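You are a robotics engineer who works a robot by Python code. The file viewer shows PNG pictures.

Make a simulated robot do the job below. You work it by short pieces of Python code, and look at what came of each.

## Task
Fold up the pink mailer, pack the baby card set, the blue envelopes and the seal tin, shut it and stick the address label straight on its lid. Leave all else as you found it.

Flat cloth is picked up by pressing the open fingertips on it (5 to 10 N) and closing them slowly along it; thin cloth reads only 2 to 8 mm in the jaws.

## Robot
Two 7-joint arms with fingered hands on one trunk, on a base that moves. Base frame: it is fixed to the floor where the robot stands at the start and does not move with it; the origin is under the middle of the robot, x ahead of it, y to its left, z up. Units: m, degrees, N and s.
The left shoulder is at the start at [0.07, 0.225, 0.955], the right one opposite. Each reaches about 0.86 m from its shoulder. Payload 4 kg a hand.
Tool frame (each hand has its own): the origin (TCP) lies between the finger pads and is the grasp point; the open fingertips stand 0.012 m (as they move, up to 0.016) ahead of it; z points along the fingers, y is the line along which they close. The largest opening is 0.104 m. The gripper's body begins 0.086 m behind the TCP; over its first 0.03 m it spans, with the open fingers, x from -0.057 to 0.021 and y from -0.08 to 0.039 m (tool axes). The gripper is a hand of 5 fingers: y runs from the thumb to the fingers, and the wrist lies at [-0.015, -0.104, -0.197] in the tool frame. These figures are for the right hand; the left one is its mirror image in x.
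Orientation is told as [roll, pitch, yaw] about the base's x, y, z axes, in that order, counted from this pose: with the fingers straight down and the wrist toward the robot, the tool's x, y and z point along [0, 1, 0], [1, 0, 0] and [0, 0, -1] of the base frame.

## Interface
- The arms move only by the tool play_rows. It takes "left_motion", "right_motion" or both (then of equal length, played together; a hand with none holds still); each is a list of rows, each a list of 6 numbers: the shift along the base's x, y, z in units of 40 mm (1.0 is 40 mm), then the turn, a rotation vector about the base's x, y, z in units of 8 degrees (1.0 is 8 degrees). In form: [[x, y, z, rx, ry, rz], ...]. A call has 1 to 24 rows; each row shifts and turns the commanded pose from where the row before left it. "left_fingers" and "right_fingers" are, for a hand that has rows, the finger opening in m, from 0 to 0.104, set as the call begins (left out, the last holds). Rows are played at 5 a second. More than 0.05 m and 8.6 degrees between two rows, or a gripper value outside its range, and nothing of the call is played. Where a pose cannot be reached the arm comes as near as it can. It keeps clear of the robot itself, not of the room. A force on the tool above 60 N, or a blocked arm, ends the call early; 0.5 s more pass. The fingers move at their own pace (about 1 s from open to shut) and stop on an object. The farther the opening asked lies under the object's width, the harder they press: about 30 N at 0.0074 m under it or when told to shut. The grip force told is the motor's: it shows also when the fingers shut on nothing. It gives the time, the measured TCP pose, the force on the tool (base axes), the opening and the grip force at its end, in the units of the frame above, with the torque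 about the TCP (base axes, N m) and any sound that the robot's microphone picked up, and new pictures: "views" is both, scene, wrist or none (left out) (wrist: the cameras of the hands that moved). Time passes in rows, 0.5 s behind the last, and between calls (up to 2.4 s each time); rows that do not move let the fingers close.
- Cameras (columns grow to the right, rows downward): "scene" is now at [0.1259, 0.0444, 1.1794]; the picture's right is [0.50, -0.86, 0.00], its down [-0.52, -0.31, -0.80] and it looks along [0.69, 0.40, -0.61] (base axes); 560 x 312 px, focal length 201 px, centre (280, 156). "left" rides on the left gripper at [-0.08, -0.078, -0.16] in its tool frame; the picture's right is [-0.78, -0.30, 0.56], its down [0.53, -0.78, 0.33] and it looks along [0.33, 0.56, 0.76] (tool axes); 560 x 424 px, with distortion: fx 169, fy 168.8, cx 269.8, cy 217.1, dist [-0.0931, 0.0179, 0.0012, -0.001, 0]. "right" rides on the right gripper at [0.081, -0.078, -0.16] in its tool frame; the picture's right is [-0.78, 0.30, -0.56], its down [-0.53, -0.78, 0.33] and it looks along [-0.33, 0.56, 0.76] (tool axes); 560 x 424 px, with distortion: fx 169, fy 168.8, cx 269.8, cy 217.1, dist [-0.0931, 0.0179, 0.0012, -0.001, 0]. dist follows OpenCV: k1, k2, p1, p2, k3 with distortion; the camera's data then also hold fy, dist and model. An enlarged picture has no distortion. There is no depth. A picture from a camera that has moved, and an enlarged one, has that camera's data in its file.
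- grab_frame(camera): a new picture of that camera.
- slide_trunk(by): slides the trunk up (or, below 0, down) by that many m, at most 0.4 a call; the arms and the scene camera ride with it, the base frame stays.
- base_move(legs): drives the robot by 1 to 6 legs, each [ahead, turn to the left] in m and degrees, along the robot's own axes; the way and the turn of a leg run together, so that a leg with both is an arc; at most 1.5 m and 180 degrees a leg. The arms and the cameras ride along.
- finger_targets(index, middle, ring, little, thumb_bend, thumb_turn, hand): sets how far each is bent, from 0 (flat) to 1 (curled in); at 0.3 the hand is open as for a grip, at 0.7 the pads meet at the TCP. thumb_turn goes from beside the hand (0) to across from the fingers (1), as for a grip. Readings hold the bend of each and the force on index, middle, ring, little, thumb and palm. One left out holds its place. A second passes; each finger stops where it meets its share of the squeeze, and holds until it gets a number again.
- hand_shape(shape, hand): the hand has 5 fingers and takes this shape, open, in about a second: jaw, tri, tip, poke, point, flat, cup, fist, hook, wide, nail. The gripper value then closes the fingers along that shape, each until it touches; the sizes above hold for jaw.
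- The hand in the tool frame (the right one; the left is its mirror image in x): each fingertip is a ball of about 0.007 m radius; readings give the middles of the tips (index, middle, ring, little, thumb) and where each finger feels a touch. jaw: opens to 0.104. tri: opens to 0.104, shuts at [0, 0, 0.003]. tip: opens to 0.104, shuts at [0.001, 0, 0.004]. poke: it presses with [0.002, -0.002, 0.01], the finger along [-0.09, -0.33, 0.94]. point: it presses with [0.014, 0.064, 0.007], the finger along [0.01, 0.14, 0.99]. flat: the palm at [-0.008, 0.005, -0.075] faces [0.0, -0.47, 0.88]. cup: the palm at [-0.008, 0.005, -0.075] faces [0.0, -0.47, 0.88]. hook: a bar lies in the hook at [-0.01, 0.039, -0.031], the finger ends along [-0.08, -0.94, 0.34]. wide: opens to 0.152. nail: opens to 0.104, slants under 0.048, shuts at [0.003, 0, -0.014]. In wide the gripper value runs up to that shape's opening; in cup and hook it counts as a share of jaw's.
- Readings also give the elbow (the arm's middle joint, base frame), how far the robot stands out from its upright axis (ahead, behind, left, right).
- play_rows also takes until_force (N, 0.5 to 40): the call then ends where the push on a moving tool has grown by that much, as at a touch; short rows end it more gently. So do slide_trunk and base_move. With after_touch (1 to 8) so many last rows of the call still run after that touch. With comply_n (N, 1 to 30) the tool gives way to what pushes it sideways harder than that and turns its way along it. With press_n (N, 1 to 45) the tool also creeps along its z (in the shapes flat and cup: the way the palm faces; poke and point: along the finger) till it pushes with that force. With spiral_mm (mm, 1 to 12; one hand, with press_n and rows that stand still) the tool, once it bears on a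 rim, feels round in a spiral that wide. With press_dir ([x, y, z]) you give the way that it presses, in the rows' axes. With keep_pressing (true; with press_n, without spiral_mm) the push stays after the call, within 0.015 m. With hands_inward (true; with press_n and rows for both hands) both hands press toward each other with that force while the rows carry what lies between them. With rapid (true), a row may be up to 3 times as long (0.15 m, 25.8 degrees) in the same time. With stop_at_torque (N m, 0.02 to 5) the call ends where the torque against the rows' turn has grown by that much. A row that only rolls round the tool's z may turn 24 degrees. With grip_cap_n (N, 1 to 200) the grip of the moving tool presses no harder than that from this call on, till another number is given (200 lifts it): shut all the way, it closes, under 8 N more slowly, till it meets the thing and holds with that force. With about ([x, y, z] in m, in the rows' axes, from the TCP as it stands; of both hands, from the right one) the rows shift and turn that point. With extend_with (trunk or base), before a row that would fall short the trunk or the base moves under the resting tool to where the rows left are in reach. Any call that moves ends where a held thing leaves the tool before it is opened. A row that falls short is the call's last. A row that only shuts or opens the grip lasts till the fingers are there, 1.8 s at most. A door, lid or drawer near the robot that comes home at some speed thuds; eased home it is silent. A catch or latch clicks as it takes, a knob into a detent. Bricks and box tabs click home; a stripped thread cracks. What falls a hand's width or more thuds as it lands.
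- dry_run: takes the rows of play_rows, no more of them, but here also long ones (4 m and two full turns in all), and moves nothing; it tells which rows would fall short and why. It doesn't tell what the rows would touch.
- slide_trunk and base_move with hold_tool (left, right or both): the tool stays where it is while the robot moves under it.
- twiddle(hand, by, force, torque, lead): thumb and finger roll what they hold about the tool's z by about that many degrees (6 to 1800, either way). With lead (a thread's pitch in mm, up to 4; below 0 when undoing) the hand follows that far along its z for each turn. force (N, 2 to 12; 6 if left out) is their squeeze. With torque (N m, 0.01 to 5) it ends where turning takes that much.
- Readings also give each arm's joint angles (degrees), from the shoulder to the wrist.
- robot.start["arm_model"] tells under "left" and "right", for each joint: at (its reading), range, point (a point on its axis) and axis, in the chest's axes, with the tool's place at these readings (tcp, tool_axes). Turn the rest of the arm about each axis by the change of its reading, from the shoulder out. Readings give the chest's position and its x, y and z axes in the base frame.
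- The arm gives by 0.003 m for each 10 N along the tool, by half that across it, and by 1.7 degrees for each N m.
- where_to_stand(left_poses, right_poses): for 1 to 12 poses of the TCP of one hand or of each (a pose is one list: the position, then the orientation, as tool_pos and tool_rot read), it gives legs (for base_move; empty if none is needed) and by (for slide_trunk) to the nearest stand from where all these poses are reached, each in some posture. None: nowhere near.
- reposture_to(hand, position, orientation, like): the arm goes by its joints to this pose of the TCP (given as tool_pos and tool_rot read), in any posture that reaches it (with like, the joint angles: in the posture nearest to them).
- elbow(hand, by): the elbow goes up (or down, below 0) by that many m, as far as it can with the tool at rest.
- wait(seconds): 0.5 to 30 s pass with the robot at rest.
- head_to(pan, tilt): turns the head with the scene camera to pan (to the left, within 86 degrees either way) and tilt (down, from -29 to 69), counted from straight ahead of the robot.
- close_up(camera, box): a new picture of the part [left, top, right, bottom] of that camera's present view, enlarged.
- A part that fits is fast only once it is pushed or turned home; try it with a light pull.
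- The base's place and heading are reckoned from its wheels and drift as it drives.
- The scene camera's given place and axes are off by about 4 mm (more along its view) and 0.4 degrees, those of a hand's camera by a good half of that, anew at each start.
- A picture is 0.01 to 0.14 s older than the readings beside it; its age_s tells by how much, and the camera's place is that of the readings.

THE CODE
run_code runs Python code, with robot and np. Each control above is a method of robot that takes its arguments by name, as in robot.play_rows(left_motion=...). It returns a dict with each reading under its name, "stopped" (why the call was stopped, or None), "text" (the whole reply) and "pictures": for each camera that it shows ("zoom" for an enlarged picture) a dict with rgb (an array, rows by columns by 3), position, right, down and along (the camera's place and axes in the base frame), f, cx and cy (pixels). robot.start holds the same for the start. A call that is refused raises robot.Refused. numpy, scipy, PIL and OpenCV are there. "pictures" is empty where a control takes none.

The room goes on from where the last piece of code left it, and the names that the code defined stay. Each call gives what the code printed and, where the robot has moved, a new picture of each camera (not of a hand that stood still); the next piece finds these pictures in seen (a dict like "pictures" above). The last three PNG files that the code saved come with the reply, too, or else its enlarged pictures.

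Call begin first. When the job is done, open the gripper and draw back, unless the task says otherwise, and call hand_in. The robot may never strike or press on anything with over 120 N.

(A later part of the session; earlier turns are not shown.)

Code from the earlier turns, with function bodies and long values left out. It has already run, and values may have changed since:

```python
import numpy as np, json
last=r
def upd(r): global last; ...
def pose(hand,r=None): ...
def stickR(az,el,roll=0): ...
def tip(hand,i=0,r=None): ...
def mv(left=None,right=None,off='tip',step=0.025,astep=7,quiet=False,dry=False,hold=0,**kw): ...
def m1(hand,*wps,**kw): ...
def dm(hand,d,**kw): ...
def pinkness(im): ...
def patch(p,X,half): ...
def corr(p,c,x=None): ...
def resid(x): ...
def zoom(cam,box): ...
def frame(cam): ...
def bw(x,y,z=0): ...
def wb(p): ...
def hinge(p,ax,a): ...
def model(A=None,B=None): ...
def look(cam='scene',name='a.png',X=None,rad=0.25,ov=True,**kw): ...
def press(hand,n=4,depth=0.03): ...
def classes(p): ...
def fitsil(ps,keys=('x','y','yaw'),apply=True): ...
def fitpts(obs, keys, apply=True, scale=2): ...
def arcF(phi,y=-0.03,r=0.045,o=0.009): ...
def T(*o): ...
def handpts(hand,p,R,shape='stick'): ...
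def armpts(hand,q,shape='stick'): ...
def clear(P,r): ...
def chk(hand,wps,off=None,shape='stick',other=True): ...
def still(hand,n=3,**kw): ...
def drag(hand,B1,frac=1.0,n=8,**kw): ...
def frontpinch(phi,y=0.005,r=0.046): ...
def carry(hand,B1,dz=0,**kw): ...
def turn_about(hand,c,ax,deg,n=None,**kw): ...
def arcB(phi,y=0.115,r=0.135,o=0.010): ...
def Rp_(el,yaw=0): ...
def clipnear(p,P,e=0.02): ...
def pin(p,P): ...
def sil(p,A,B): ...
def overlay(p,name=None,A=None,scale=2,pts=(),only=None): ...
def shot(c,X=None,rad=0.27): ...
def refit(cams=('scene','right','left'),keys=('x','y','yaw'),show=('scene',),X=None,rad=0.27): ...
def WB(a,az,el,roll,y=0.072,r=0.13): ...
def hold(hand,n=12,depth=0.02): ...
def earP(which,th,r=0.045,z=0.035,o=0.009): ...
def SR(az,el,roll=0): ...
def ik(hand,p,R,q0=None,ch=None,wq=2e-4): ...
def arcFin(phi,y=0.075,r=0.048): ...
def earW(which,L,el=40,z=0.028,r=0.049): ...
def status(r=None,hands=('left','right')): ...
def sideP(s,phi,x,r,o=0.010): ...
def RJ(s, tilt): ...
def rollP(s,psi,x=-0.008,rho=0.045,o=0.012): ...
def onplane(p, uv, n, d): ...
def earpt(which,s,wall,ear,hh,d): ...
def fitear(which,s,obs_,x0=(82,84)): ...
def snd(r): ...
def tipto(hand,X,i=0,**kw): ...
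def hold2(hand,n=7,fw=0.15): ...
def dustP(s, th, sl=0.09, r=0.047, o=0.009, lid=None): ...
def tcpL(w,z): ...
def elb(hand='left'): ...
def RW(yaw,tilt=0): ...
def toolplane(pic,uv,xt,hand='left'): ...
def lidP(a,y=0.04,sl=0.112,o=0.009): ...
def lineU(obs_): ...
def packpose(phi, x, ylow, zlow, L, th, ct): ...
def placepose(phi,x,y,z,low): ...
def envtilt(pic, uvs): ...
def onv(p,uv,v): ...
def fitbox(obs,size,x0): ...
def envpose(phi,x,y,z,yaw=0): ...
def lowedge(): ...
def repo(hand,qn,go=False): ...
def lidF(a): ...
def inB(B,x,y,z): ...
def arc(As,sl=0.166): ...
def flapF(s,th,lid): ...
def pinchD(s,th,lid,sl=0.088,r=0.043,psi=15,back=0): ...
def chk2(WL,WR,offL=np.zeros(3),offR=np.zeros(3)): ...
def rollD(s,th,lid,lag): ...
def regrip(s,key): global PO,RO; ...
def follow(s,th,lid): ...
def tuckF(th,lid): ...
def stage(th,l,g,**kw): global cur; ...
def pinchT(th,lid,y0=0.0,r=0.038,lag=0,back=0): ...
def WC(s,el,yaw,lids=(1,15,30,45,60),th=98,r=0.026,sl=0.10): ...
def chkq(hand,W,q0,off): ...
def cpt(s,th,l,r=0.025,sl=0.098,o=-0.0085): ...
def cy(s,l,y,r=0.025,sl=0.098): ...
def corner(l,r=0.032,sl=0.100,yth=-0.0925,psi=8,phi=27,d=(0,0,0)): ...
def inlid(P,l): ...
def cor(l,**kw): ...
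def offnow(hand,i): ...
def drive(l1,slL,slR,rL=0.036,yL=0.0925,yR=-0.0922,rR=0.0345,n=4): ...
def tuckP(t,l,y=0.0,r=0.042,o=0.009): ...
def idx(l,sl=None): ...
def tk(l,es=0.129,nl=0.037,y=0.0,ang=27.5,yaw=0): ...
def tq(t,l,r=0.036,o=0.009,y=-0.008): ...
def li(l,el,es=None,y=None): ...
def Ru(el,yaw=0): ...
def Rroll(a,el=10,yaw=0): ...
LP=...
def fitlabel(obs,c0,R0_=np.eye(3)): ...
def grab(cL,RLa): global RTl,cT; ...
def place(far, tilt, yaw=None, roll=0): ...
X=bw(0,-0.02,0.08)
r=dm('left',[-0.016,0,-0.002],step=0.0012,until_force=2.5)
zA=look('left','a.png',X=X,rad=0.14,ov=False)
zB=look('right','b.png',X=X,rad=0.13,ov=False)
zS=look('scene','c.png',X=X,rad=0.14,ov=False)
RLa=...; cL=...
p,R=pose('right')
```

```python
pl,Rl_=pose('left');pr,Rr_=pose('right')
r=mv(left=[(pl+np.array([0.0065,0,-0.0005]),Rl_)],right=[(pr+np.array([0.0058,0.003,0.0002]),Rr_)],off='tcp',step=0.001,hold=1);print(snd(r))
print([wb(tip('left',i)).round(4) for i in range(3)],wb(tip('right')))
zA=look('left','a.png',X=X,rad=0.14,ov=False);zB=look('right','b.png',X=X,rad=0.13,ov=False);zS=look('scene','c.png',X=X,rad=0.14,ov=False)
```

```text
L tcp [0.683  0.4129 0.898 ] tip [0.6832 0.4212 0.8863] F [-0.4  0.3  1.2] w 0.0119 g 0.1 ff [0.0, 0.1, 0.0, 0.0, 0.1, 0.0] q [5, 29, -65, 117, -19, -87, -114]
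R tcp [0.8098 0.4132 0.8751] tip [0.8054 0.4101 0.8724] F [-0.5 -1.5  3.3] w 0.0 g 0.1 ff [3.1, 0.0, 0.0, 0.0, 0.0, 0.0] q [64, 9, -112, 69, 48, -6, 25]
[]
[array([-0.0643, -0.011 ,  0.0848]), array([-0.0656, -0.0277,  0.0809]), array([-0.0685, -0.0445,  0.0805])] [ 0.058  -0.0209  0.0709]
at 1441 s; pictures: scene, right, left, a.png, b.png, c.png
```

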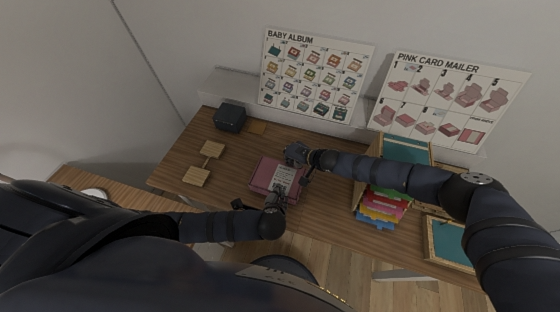

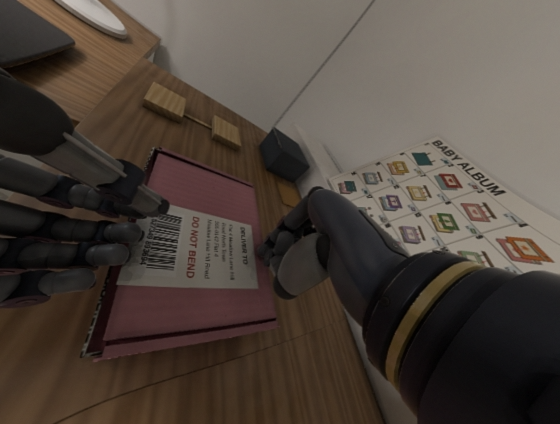

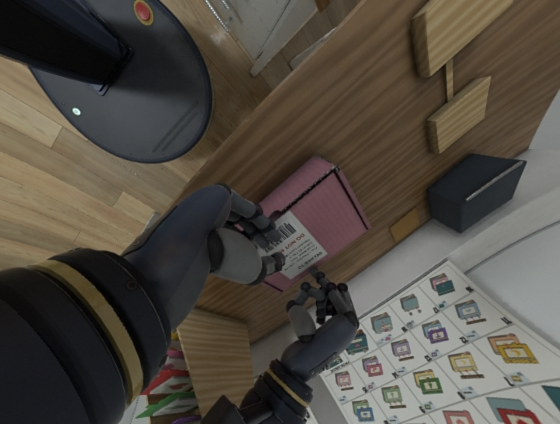

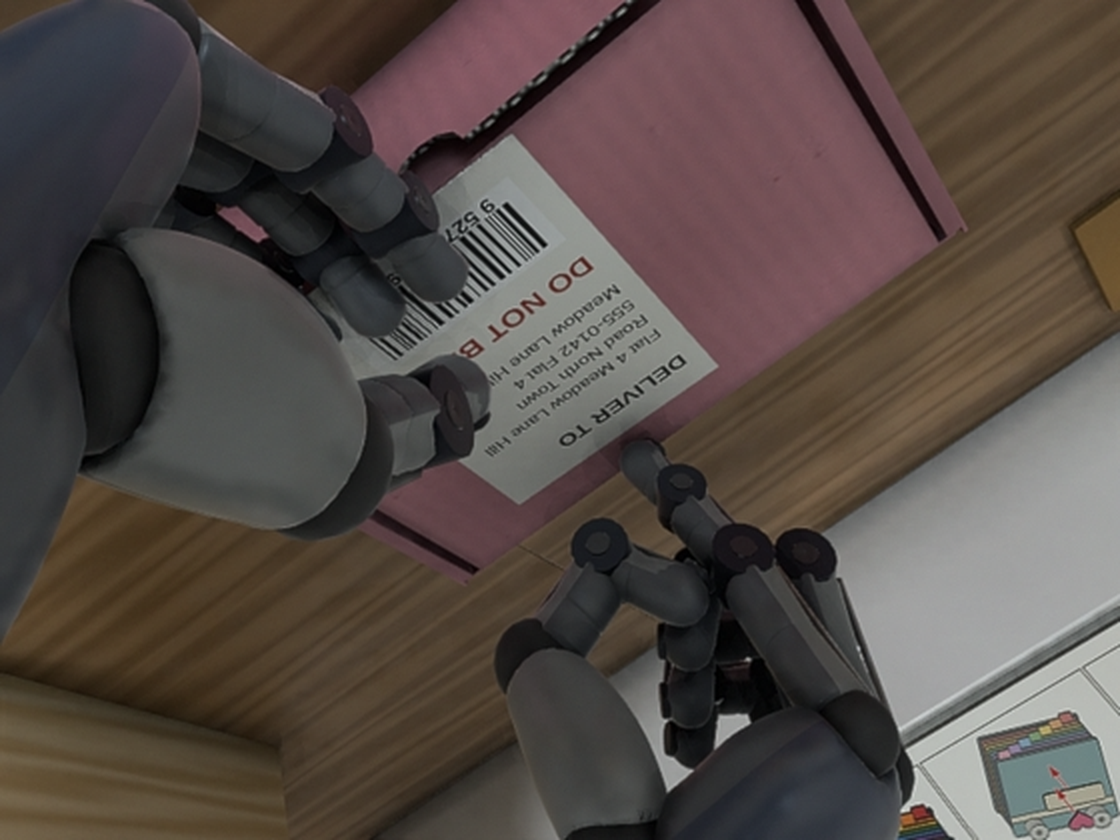

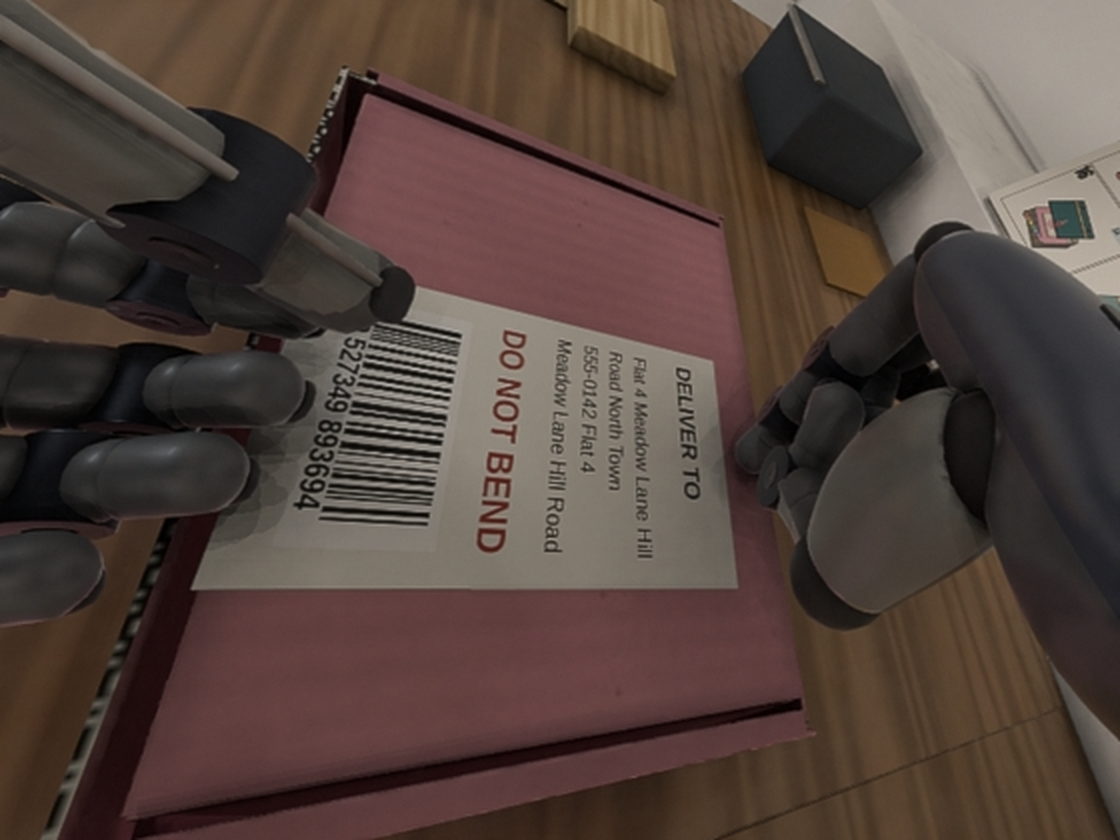

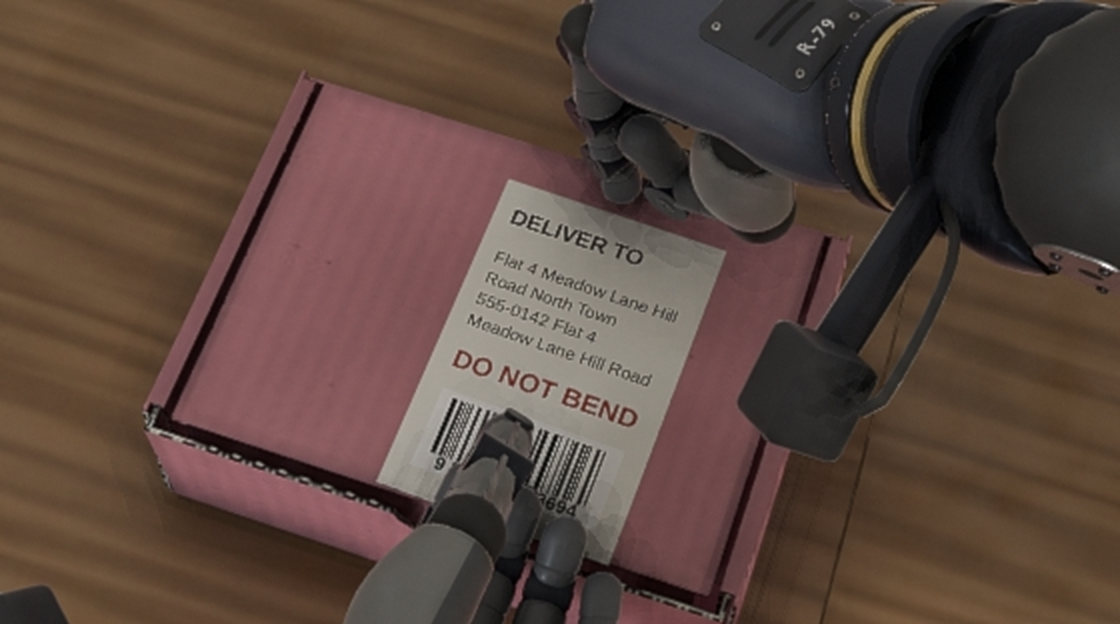

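```python
pl,Rl_=pose('left');pr,Rr_=pose('right')
r=mv(left=[(pl+np.array([-0.01,0,0.015]),Rl_),(pl+np.array([-0.035,0.06,0.06]),Rl_)],right=[(pr+np.array([0.002,0,0.012]),Rr_),(pr+np.array([0.01,0.0,0.04]),Rr_)],off='tcp',step=0.008);print(snd(r))
X=bw(0,-0.02,0.062)
zA=look('left','a.png',X=X,rad=0.13,ov=False);zB=look('right','b.png',X=X,rad=0.13,ov=False);zS=look('scene','c.png',X=X,rad=0.14,ov=False)
```

```text
L tcp [0.6492 0.4725 0.9589] tip [0.6494 0.4808 0.9472] F [-0.  -0.3  0.3] w 0.0119 g 0.1 ff [0.1, 0.0, 0.0, 0.0, 0.1, 0.0] q [1, 42, -62, 135, -16, -92, -114]
R tcp [0.8196 0.4127 0.9133] tip [0.8181 0.4138 0.911 ] F [-0.6  0.2 -0.5] w 0.0 g 0.1 ff [0.2, 0.0, 0.0, 0.0, 0.0, 0.1] q [69, 10, -113, 74, 52, -9, 26]
[]
at 1444 s; pictures: scene, right, left, a.png, b.png, c.png
```

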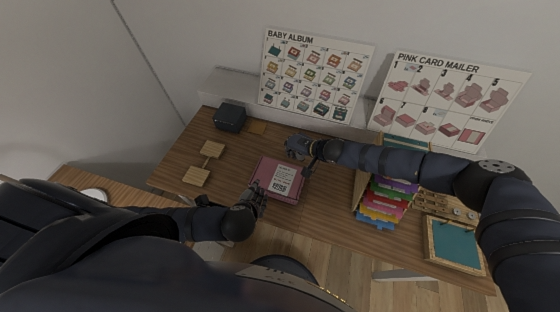

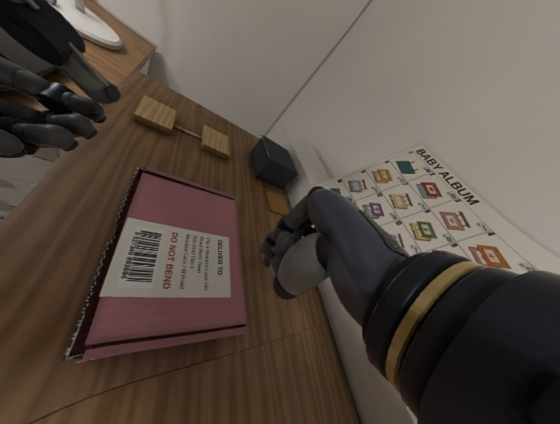

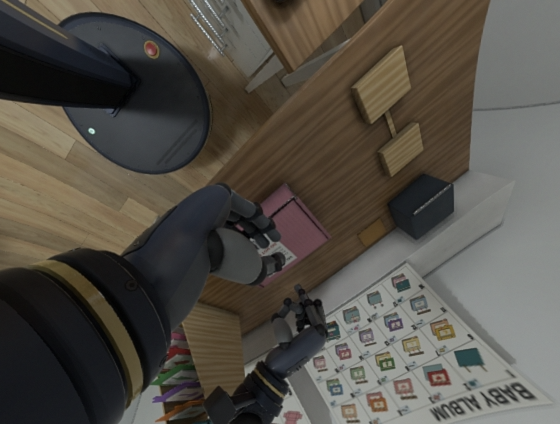

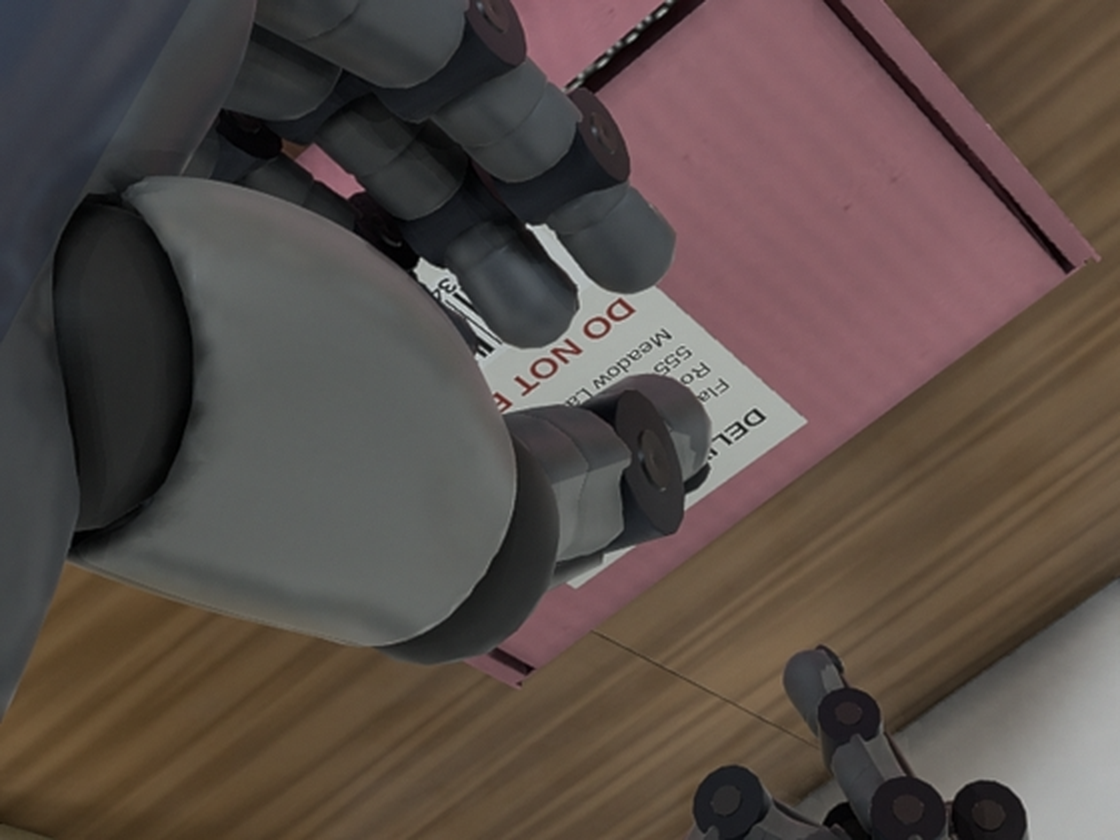

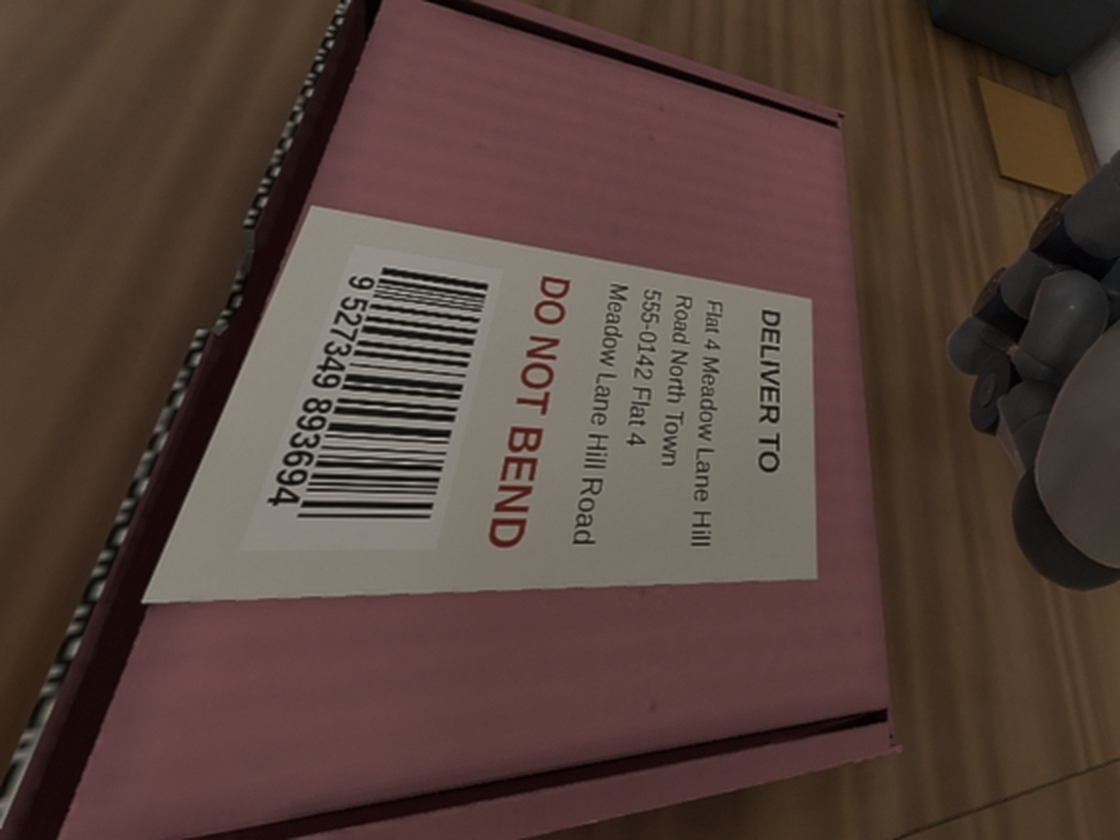

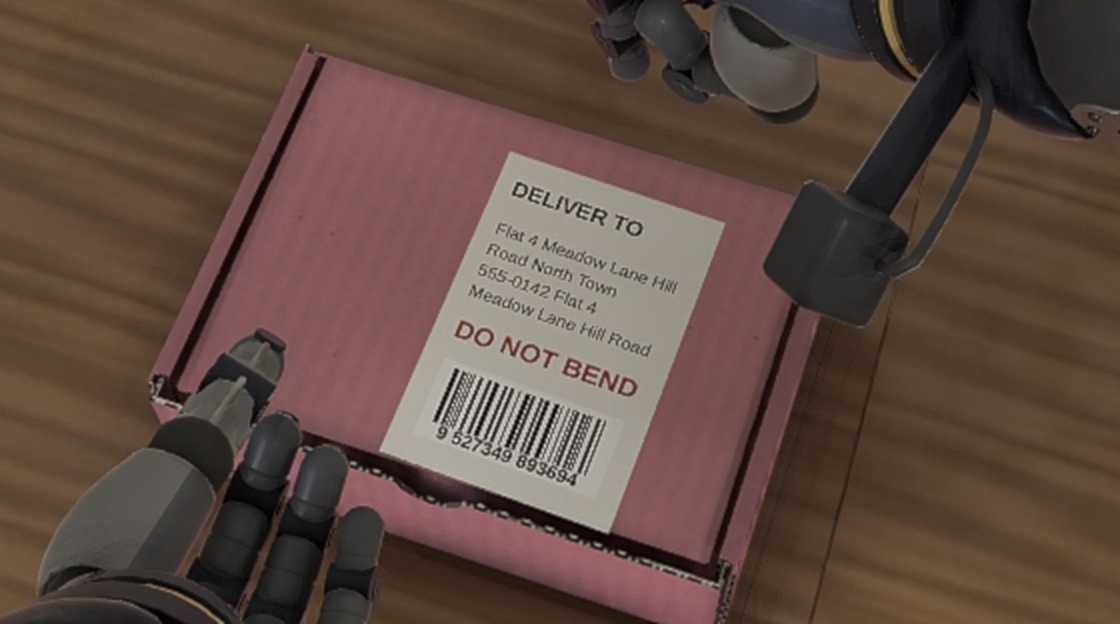

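```python
cL0,RL0=fitlabel([(zB,{'FR':(141,603),'BR':(818,578),'BL':(811,298),'FL':(311,205)}),(zS,{'FL':(379,452),'FR':(608,534),'BR':(726,223),'BL':(510,152)}),(zA,{'BL':(807,421)})],X)
print({n:wb(cL0+RL0@v).round(4) for n,v in LP.items()})
Wl=[(np.array([0.72,0.55,1.0]),Ru(12,-5)),(np.array([0.78,0.66,1.0]),Ru(10,-10))]
chk2(Wl,[pose('right')])
m1('left',*Wl,off='tcp',step=0.02)
RP2=Rp_(50,25);oI=offnow('right',0)
WR=[(bw(0.04,-0.03,0.115),Rp_(62,45)),(bw(0.005,-0.022,0.10),RP2),(bw(0.005,-0.022,0.078),RP2)]
chk2([pose('left')],WR,np.zeros(3),oI)
m1('right',*WR,off=oI,step=0.012,astep=5);print(wb(tip('right')),clear(*armpts('right',last['right_joint angles'],'x')))
```

```text
centre [0.7419 0.4119 0.8617] box [-0.0056 -0.0197  0.0602] ypr [-2.2 -2.5  0.5] res mm [-0.3 -0.4 -0.9 -0.2  0.  -0.2 -0.2  0.7  0.7 -0.5  0.2 -0.2 -0.3 -0.3
  0.2 -0.7  0.  -0.1]
{'FL': array([-0.0614,  0.02  ,  0.0582]), 'FR': array([-0.0636, -0.056 ,  0.0575]), 'BR': array([ 0.0502, -0.0593,  0.0623]), 'BL': array([0.0524, 0.0166, 0.063 ])}
[4, 67, -51, 136, 0, -62, -107] [69, 10, -112, 74, 51, -9, 26] 0.000 0.000 gap 0.164 (np.int64(20), np.int64(13)) {} {}
[6, 83, -49, 120, 10, -31, -109] [69, 10, -112, 74, 51, -9, 26] 0.000 0.000 gap 0.218 (np.int64(20), np.int64(18)) {} {}
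L tcp [0.7797 0.6637 1.    ] tip [0.7827 0.6694 0.9872] F [0.2 0.  0. ] w 0.0119 g 0.1 ff [0.0, 0.1, 0.0, 0.0, 0.0, 0.1] q [5, 83, -47, 120, 10, -30, -109]
[5, 83, -47, 120, 11, -30, -109] [30, 18, -73, 91, -8, -28, 47] 0.000 0.000 gap 0.227 (np.int64(20), np.int64(18)) {} {}
[5, 83, -47, 120, 11, -30, -109] [15, 11, -72, 88, -61, -43, 86] 0.000 0.000 gap 0.209 (np.int64(20), np.int64(18)) {} {}
[5, 83, -47, 120, 11, -30, -109] [15, 10, -73, 84, -66, -42, 92] 0.000 0.000 gap 0.212 (np.int64(20), np.int64(18)) {} {}
R tcp [0.7534 0.4078 0.8823] tip [0.7539 0.41   0.8804] F [-0.3 -0.2 -0.5] w 0.0 g 0.0 ff [0.0, 0.0, 0.1, 0.0, 0.1, 0.0] q [-8, -6, -38, 84, -81, -13, 74]
[ 0.0065 -0.0215  0.0789] {}
at 1450 s; pictures: scene, right, left
```

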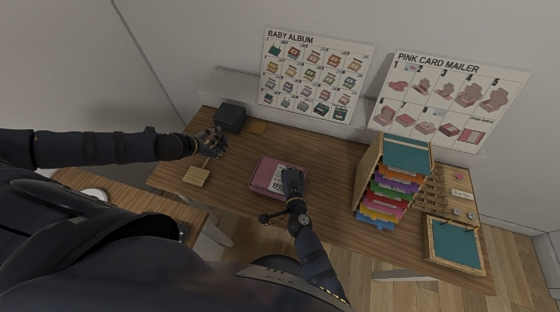

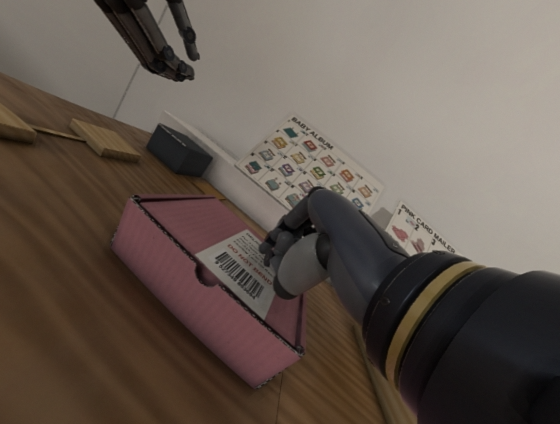

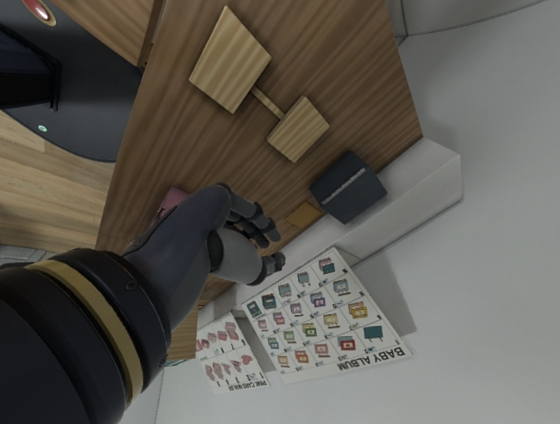

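```python
print([k for k in last if k.startswith('right')])
def ff(hand): 
    k=[k for k in last if k.startswith(hand) and 'finger' in k and 'force' in k];return last[k[0]]
z0=look('scene','a.png',X=X,rad=0.14,ov=False)
m1('right',(bw(0.005,-0.022,0.0712),RP2),off=oI,step=0.002,quiet=True)
for i in range(14):
    f=ff('right');print(wb(tip('right')).round(4),np.round(f,2))
    if f[0]>0.3: break
    upd(robot.play_rows(right_motion=[[0,0,-0.0005/0.04,0,0,0]]))
print(last.get('right_touch'))
```

```text
['right_tool_pos', 'right_tool_rot', 'right_wrist_force', 'right_moment', 'right_gripper_width', 'right_grip_force', 'right_shape', 'right_bend', 'right_finger forces', 'right_fingertips', 'right_joint angles', 'right_elbow', "right joints allow a turn about the tool's z of"]
[ 0.0039 -0.0222  0.0715] [0.  0.1 0.  0.  0.  0.1]
[ 0.004  -0.0223  0.0715] [0. 0. 0. 0. 0. 0.]
[ 0.0039 -0.0222  0.0714] [0.  0.1 0.  0.1 0.1 0. ]
[ 0.0038 -0.0229  0.0704] [0.5 0.1 0.  0.  0.  0.1]
[[0.0021, -0.0052, 0.0064], None, None, None, None]
at 1453 s; pictures: scene, right, a.png
```

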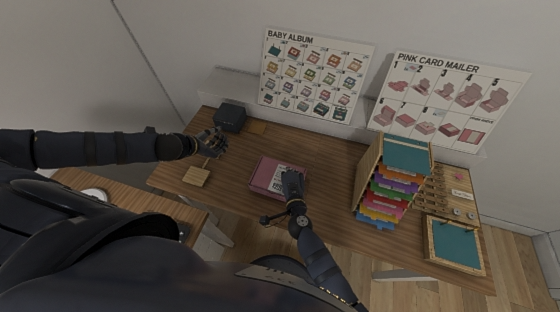

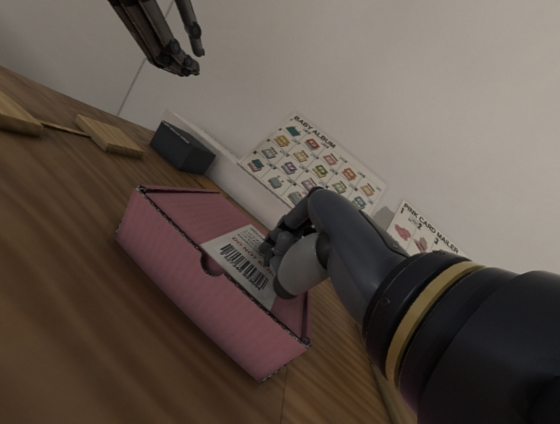

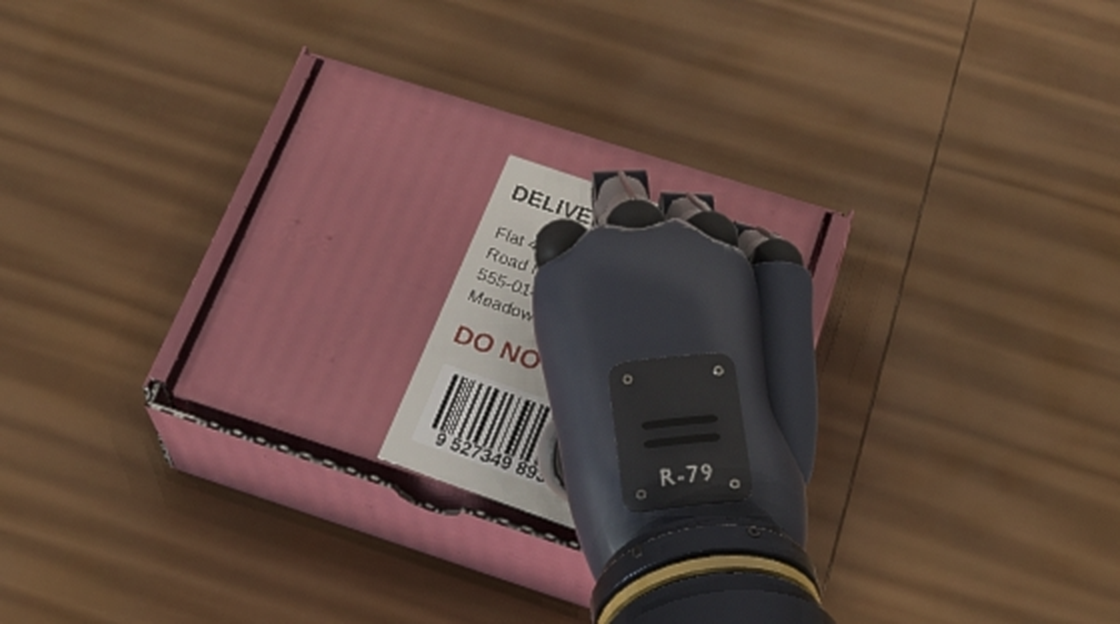

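```python
r=dm('right',[0.006,0.0,0.0002],step=0.0012);print(snd(r),wb(tip('right')))
z1=look('scene','a.png',X=X,rad=0.14,ov=False)
```

```text
R tcp [0.7566 0.4068 0.8746] tip [0.7588 0.4099 0.873 ] F [-0.2  0.3 -0.5] w 0.0 g 0.0 ff [0.0, 0.0, 0.0, 0.0, 0.0, 0.0] q [-2, 0, -48, 82, -79, -21, 82]
[] [ 0.0114 -0.0216  0.0715]
at 1455 s; pictures: scene, right, a.png
```

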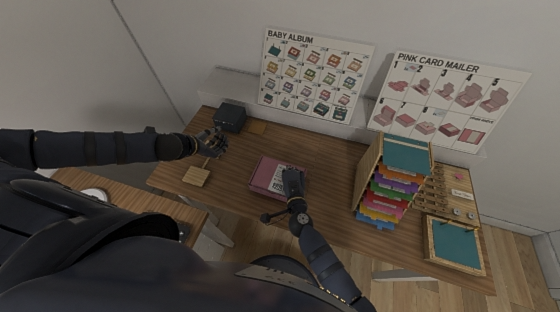

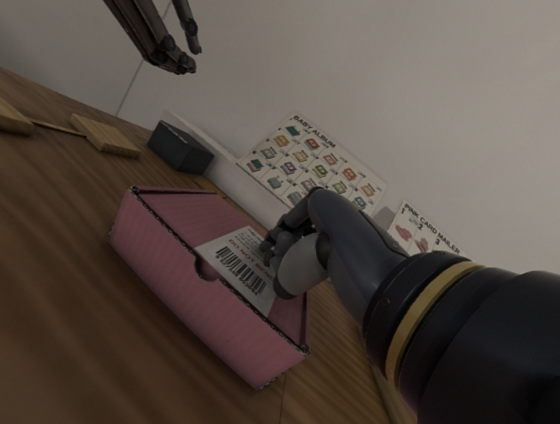

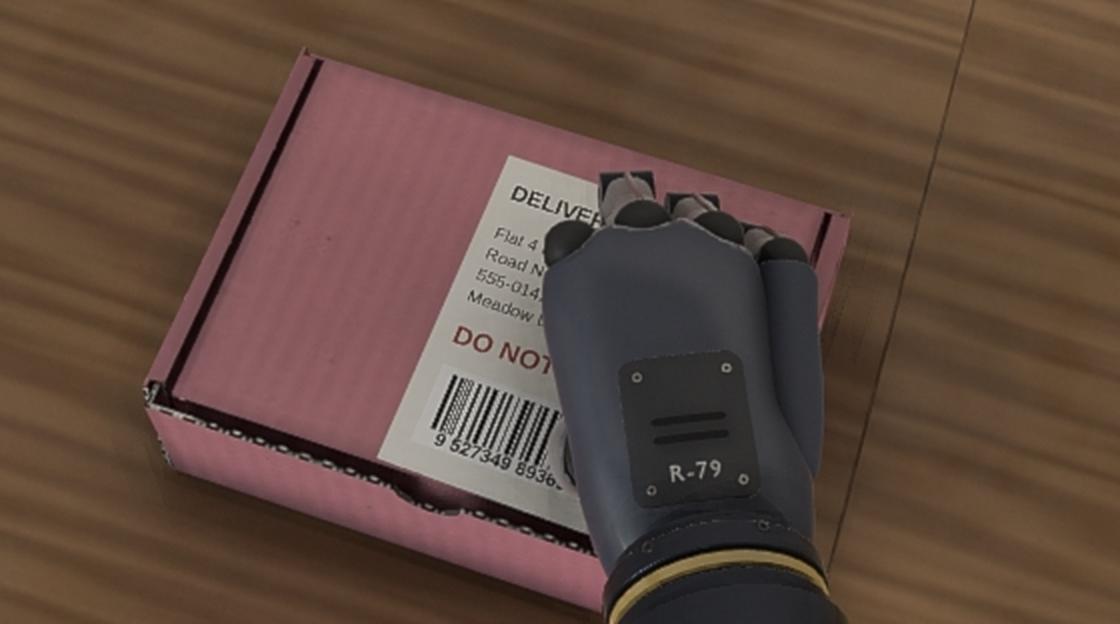

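```python
r=dm('right',[0.002,0.0,-0.002],step=0.001);print(wb(tip('right')))
r=dm('right',[0.006,0.0,-0.0003],step=0.0012);print(snd(r),wb(tip('right')))
z1=look('scene','a.png',X=X,rad=0.14,ov=False)
```

```text
R tcp [0.7586 0.4073 0.8749] tip [0.7596 0.4104 0.8719] F [-0.5  0.   1.4] w 0.0 g 0.0 ff [1.5, 0.0, 0.1, 0.0, 0.1, 0.1] q [-1, 0, -48, 81, -80, -21, 84]
[ 0.0121 -0.0211  0.0704]
R tcp [0.762  0.4058 0.8728] tip [0.7624 0.4081 0.8694] F [-0.8 -0.3  1.5] w 0.0 g 0.1 ff [1.7, 0.0, 0.0, 0.0, 0.0, 0.1] q [-1, 0, -48, 80, -80, -21, 84]
[] [ 0.015  -0.0233  0.0679]
at 1458 s; pictures: scene, right, a.png
```

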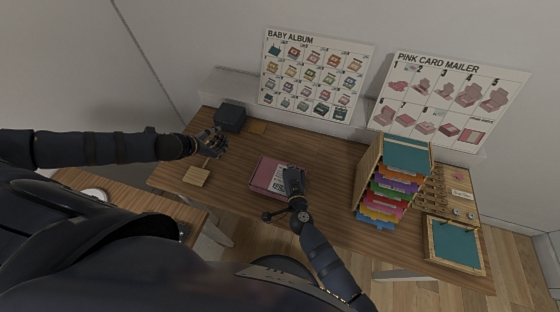

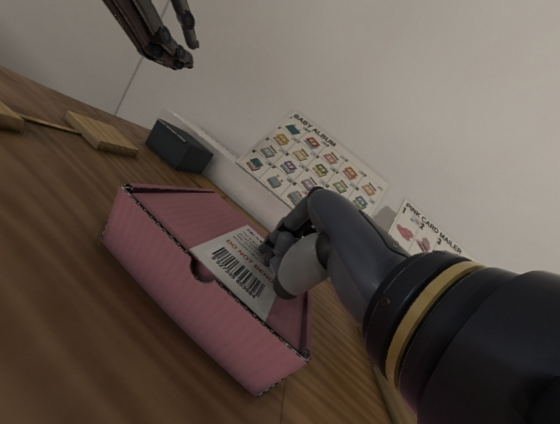

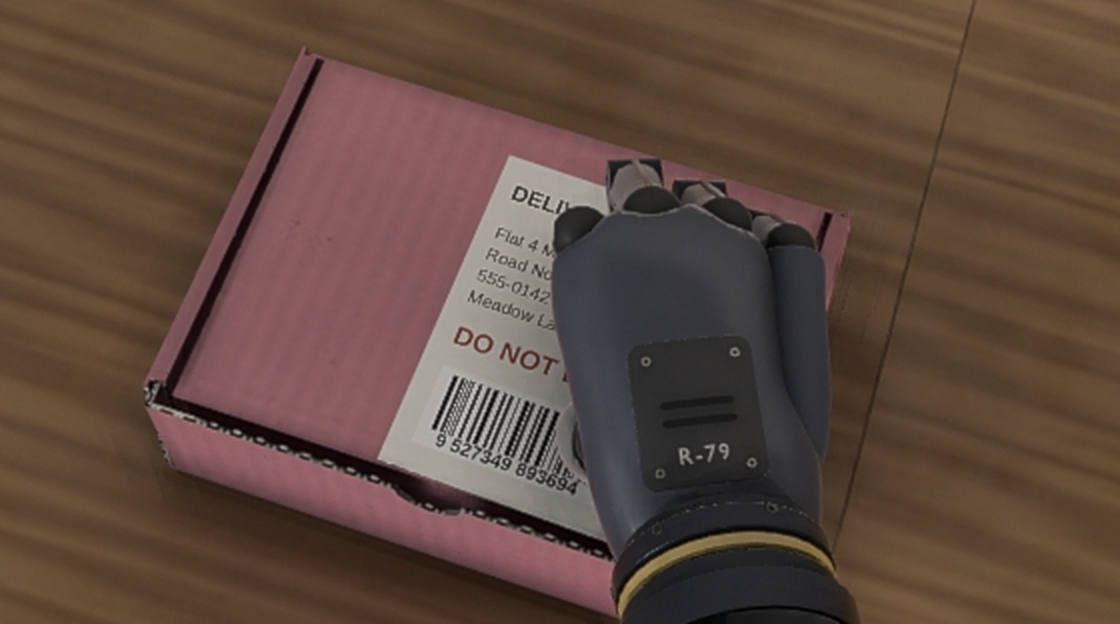

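```python
dm('right',[0,0,0.015],step=0.005,quiet=True)
RP3=Rp_(62,25)
def dab(x,y,n=5):
    zl=0.0602+(x+0.0056)*0.044
    m1('right',(bw(x,y,zl+0.022),RP3),off=oI,step=0.012,quiet=True)
    r=m1('right',(bw(x,y,zl+0.004),RP3),off=oI,step=0.003,until_force=1.5,quiet=True)
    r=still('right',8,press_n=n,press_dir=[0,0,-1]);print('   ',snd(r),wb(tip('right')).round(4))
    dm('right',[0,0,0.016],step=0.005,quiet=True)
dab(-0.005,-0.02)
z1=look('right','b.png',X=X,rad=0.14,ov=False)
dab(0.036,0.002);dab(0.035,-0.043)
z1=look('scene','a.png',X=X,rad=0.14,ov=False)
```

```text
R tcp [0.742  0.4101 0.874 ] tip [0.7429 0.4127 0.8716] F [ 0.1 -0.2  1.9] w 0.0 g 0.0 ff [1.2, 0.0, 0.0, 0.1, 0.1, 0.0] q [2, 1, -53, 88, -44, -34, 53]
  >> stopped in row 7 (right hand): the force on the tool changed by as much as was asked; the commanded pose now lies on the row's line, as far along as the tool got ["stopped in row 7 (right hand): the force on the tool changed by as much as was asked; the commanded pose now lies on the row's line, as far along as the tool got"]
R tcp [0.7419 0.4103 0.8728] tip [0.7436 0.4118 0.871 ] F [-1.  -0.5  4.1] w 0.0 g 0.0 ff [4.3, 0.1, 0.0, 0.0, 0.0, 0.0] q [2, 1, -53, 88, -44, -34, 52]
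    [] [-0.0038 -0.0198  0.0695]
R tcp [0.7835 0.4319 0.8732] tip [0.785  0.4348 0.8711] F [0.6 0.2 0.5] w 0.0 g 0.0 ff [1.4, 0.1, 0.0, 0.0, 0.0, 0.0] q [11, -2, -56, 79, -42, -35, 58]
  >> stopped in row 7 (right hand): the force on the tool changed by as much as was asked; the commanded pose now lies on the row's line, as far along as the tool got ["stopped in row 7 (right hand): the force on the tool changed by as much as was asked; the commanded pose now lies on the row's line, as far along as the tool got"]
R tcp [0.7838 0.4325 0.8739] tip [0.7853 0.4355 0.8718] F [0.  0.3 4.4] w 0.0 g 0.1 ff [5.7, 0.0, 0.1, 0.1, 0.0, 0.1] q [11, -2, -56, 78, -42, -34, 58]
    [] [0.0376 0.0042 0.0703]
R tcp [0.7817 0.3875 0.8739] tip [0.7857 0.3915 0.8723] F [-0.9 -0.9  0.3] w 0.0 g 0.1 ff [0.3, 0.1, 0.1, 0.1, 0.0, 0.0] q [9, 5, -55, 86, -37, -34, 54]
  >> stopped in row 6 (right hand): the force on the tool changed by as much as was asked; the commanded pose now lies on the row's line, as far along as the tool got ["stopped in row 6 (right hand): the force on the tool changed by as much as was asked; the commanded pose now lies on the row's line, as far along as the tool got"]
R tcp [0.7826 0.3863 0.8732] tip [0.7836 0.3888 0.8712] F [1.5 0.3 4.4] w 0.0 g 0.1 ff [5.4, 0.0, 0.0, 0.0, 0.1, 0.1] q [9, 5, -55, 85, -38, -33, 55]
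    [] [ 0.0364 -0.0424  0.0697]
at 1477 s; pictures: scene, right, b.png, a.png
```

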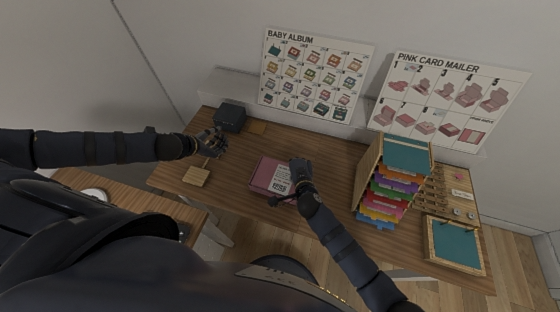

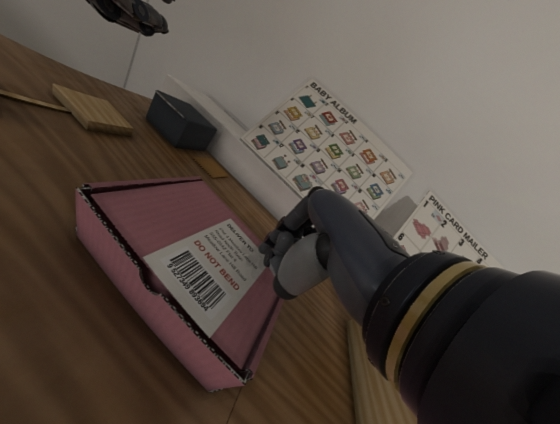

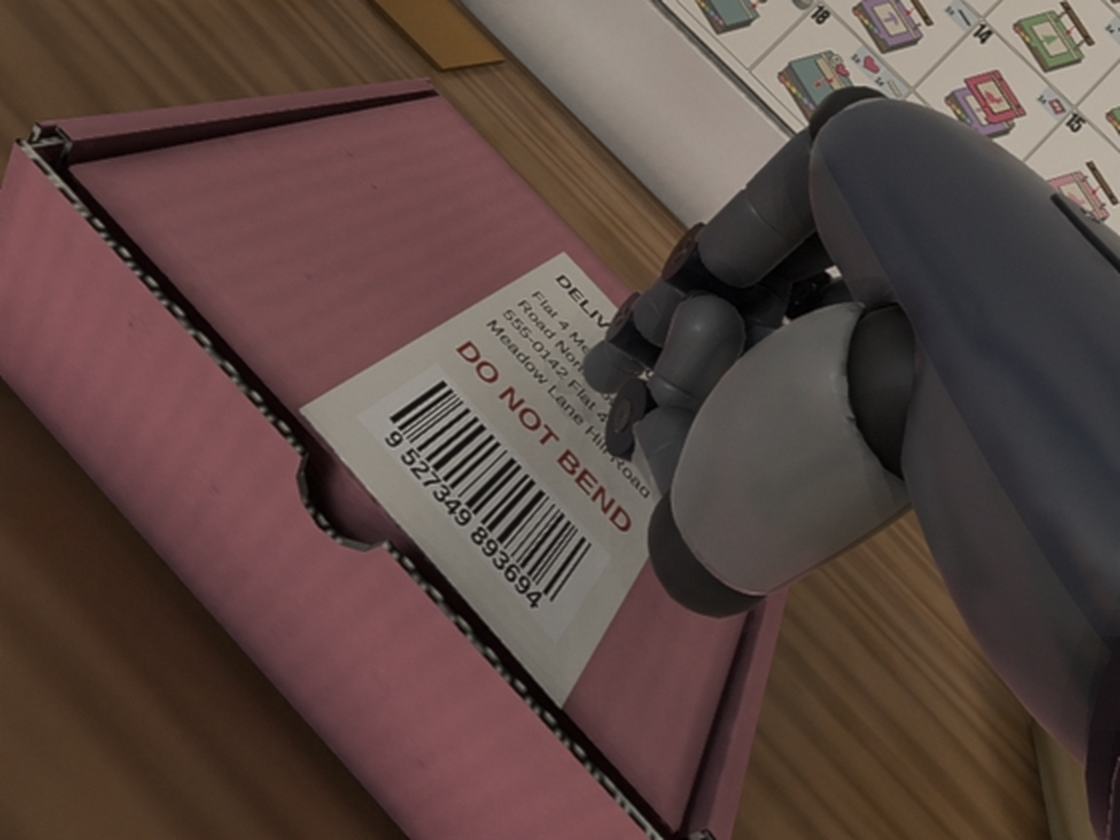

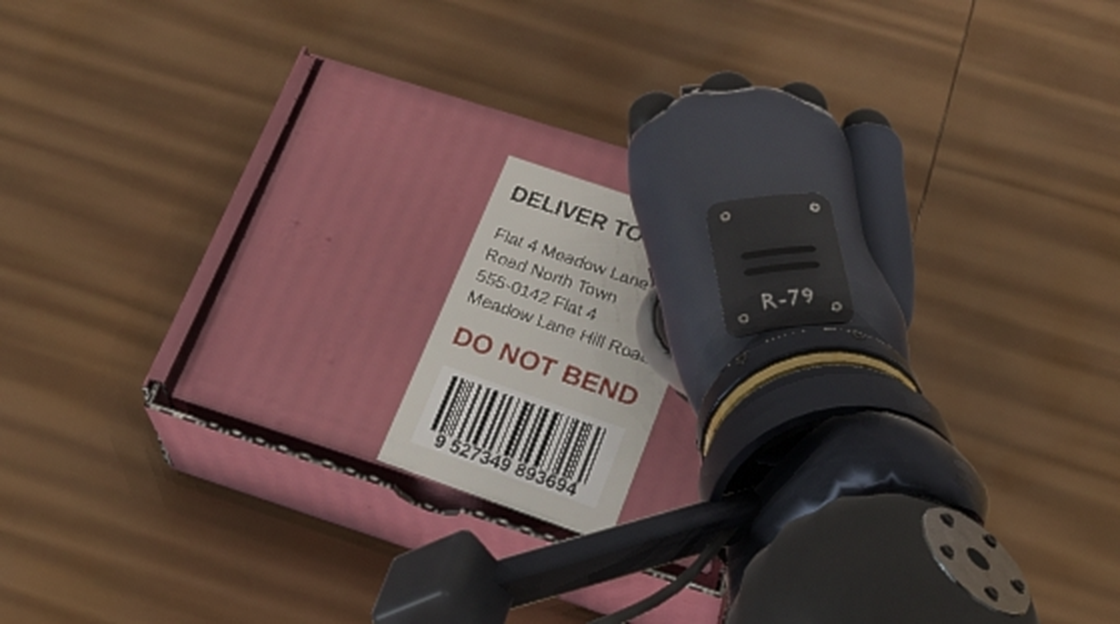

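```python
dab(-0.044,-0.043);dab(-0.043,0.004)
m1('right',(bw(-0.02,-0.03,0.13),Rp_(62,30)),(bw(0.05,-0.10,0.17),Rp_(62,40)),off=oI,step=0.02,astep=5)
print(clear(*armpts('right',last['right_joint angles'],'x')))
upd(robot.wait(seconds=5))
zB=look('right','b.png',X=bw(0,0,0.05),rad=0.16,ov=False);zS=look('scene','c.png',X=X,rad=0.14,ov=False)
zC=look('right','a.png',X=bw(-0.062,-0.02,0.058),rad=0.05,ov=False)
```

```text
R tcp [0.7026 0.3866 0.8709] tip [0.7029 0.389  0.8686] F [0.3 0.5 1. ] w 0.0 g 0.1 ff [1.2, 0.0, 0.0, 0.0, 0.1, 0.0] q [-2, 8, -56, 95, -47, -36, 57]
  >> stopped in row 7 (right hand): the force on the tool changed by as much as was asked; the commanded pose now lies on the row's line, as far along as the tool got ["stopped in row 7 (right hand): the force on the tool changed by as much as was asked; the commanded pose now lies on the row's line, as far along as the tool got"]
R tcp [0.7021 0.3861 0.8707] tip [0.7038 0.389  0.868 ] F [-0.9 -1.1  4.3] w 0.0 g 0.1 ff [4.8, 0.0, 0.0, 0.0, 0.0, 0.0] q [-2, 8, -56, 95, -47, -36, 57]
    [] [-0.0435 -0.0429  0.0665]
R tcp [0.7051 0.4333 0.8708] tip [0.7058 0.436  0.8675] F [ 0.7 -1.1  1. ] w 0.0 g 0.0 ff [0.8, 0.0, 0.0, 0.1, 0.1, 0.0] q [-1, 0, -57, 88, -51, -37, 57]
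  >> stopped in row 7 (right hand): the force on the tool changed by as much as was asked; the commanded pose now lies on the row's line, as far along as the tool got ["stopped in row 7 (right hand): the force on the tool changed by as much as was asked; the commanded pose now lies on the row's line, as far along as the tool got"]
R tcp [0.7058 0.4325 0.8711] tip [0.7065 0.4353 0.8678] F [-0.1 -0.5  4.2] w 0.0 g 0.1 ff [4.3, 0.1, 0.1, 0.0, 0.0, 0.1] q [-1, 0, -57, 88, -51, -37, 58]
    [] [-0.0412  0.0034  0.0663]
R tcp [0.7955 0.3301 0.9723] tip [0.7962 0.3326 0.9704] F [-0.2 -0.6  0.5] w 0.0 g 0.0 ff [0.0, 0.0, 0.0, 0.1, 0.0, 0.1] q [24, 26, -60, 106, 2, -35, 35]
{}
at 1497 s; pictures: scene, right, b.png, c.png, a.png
```

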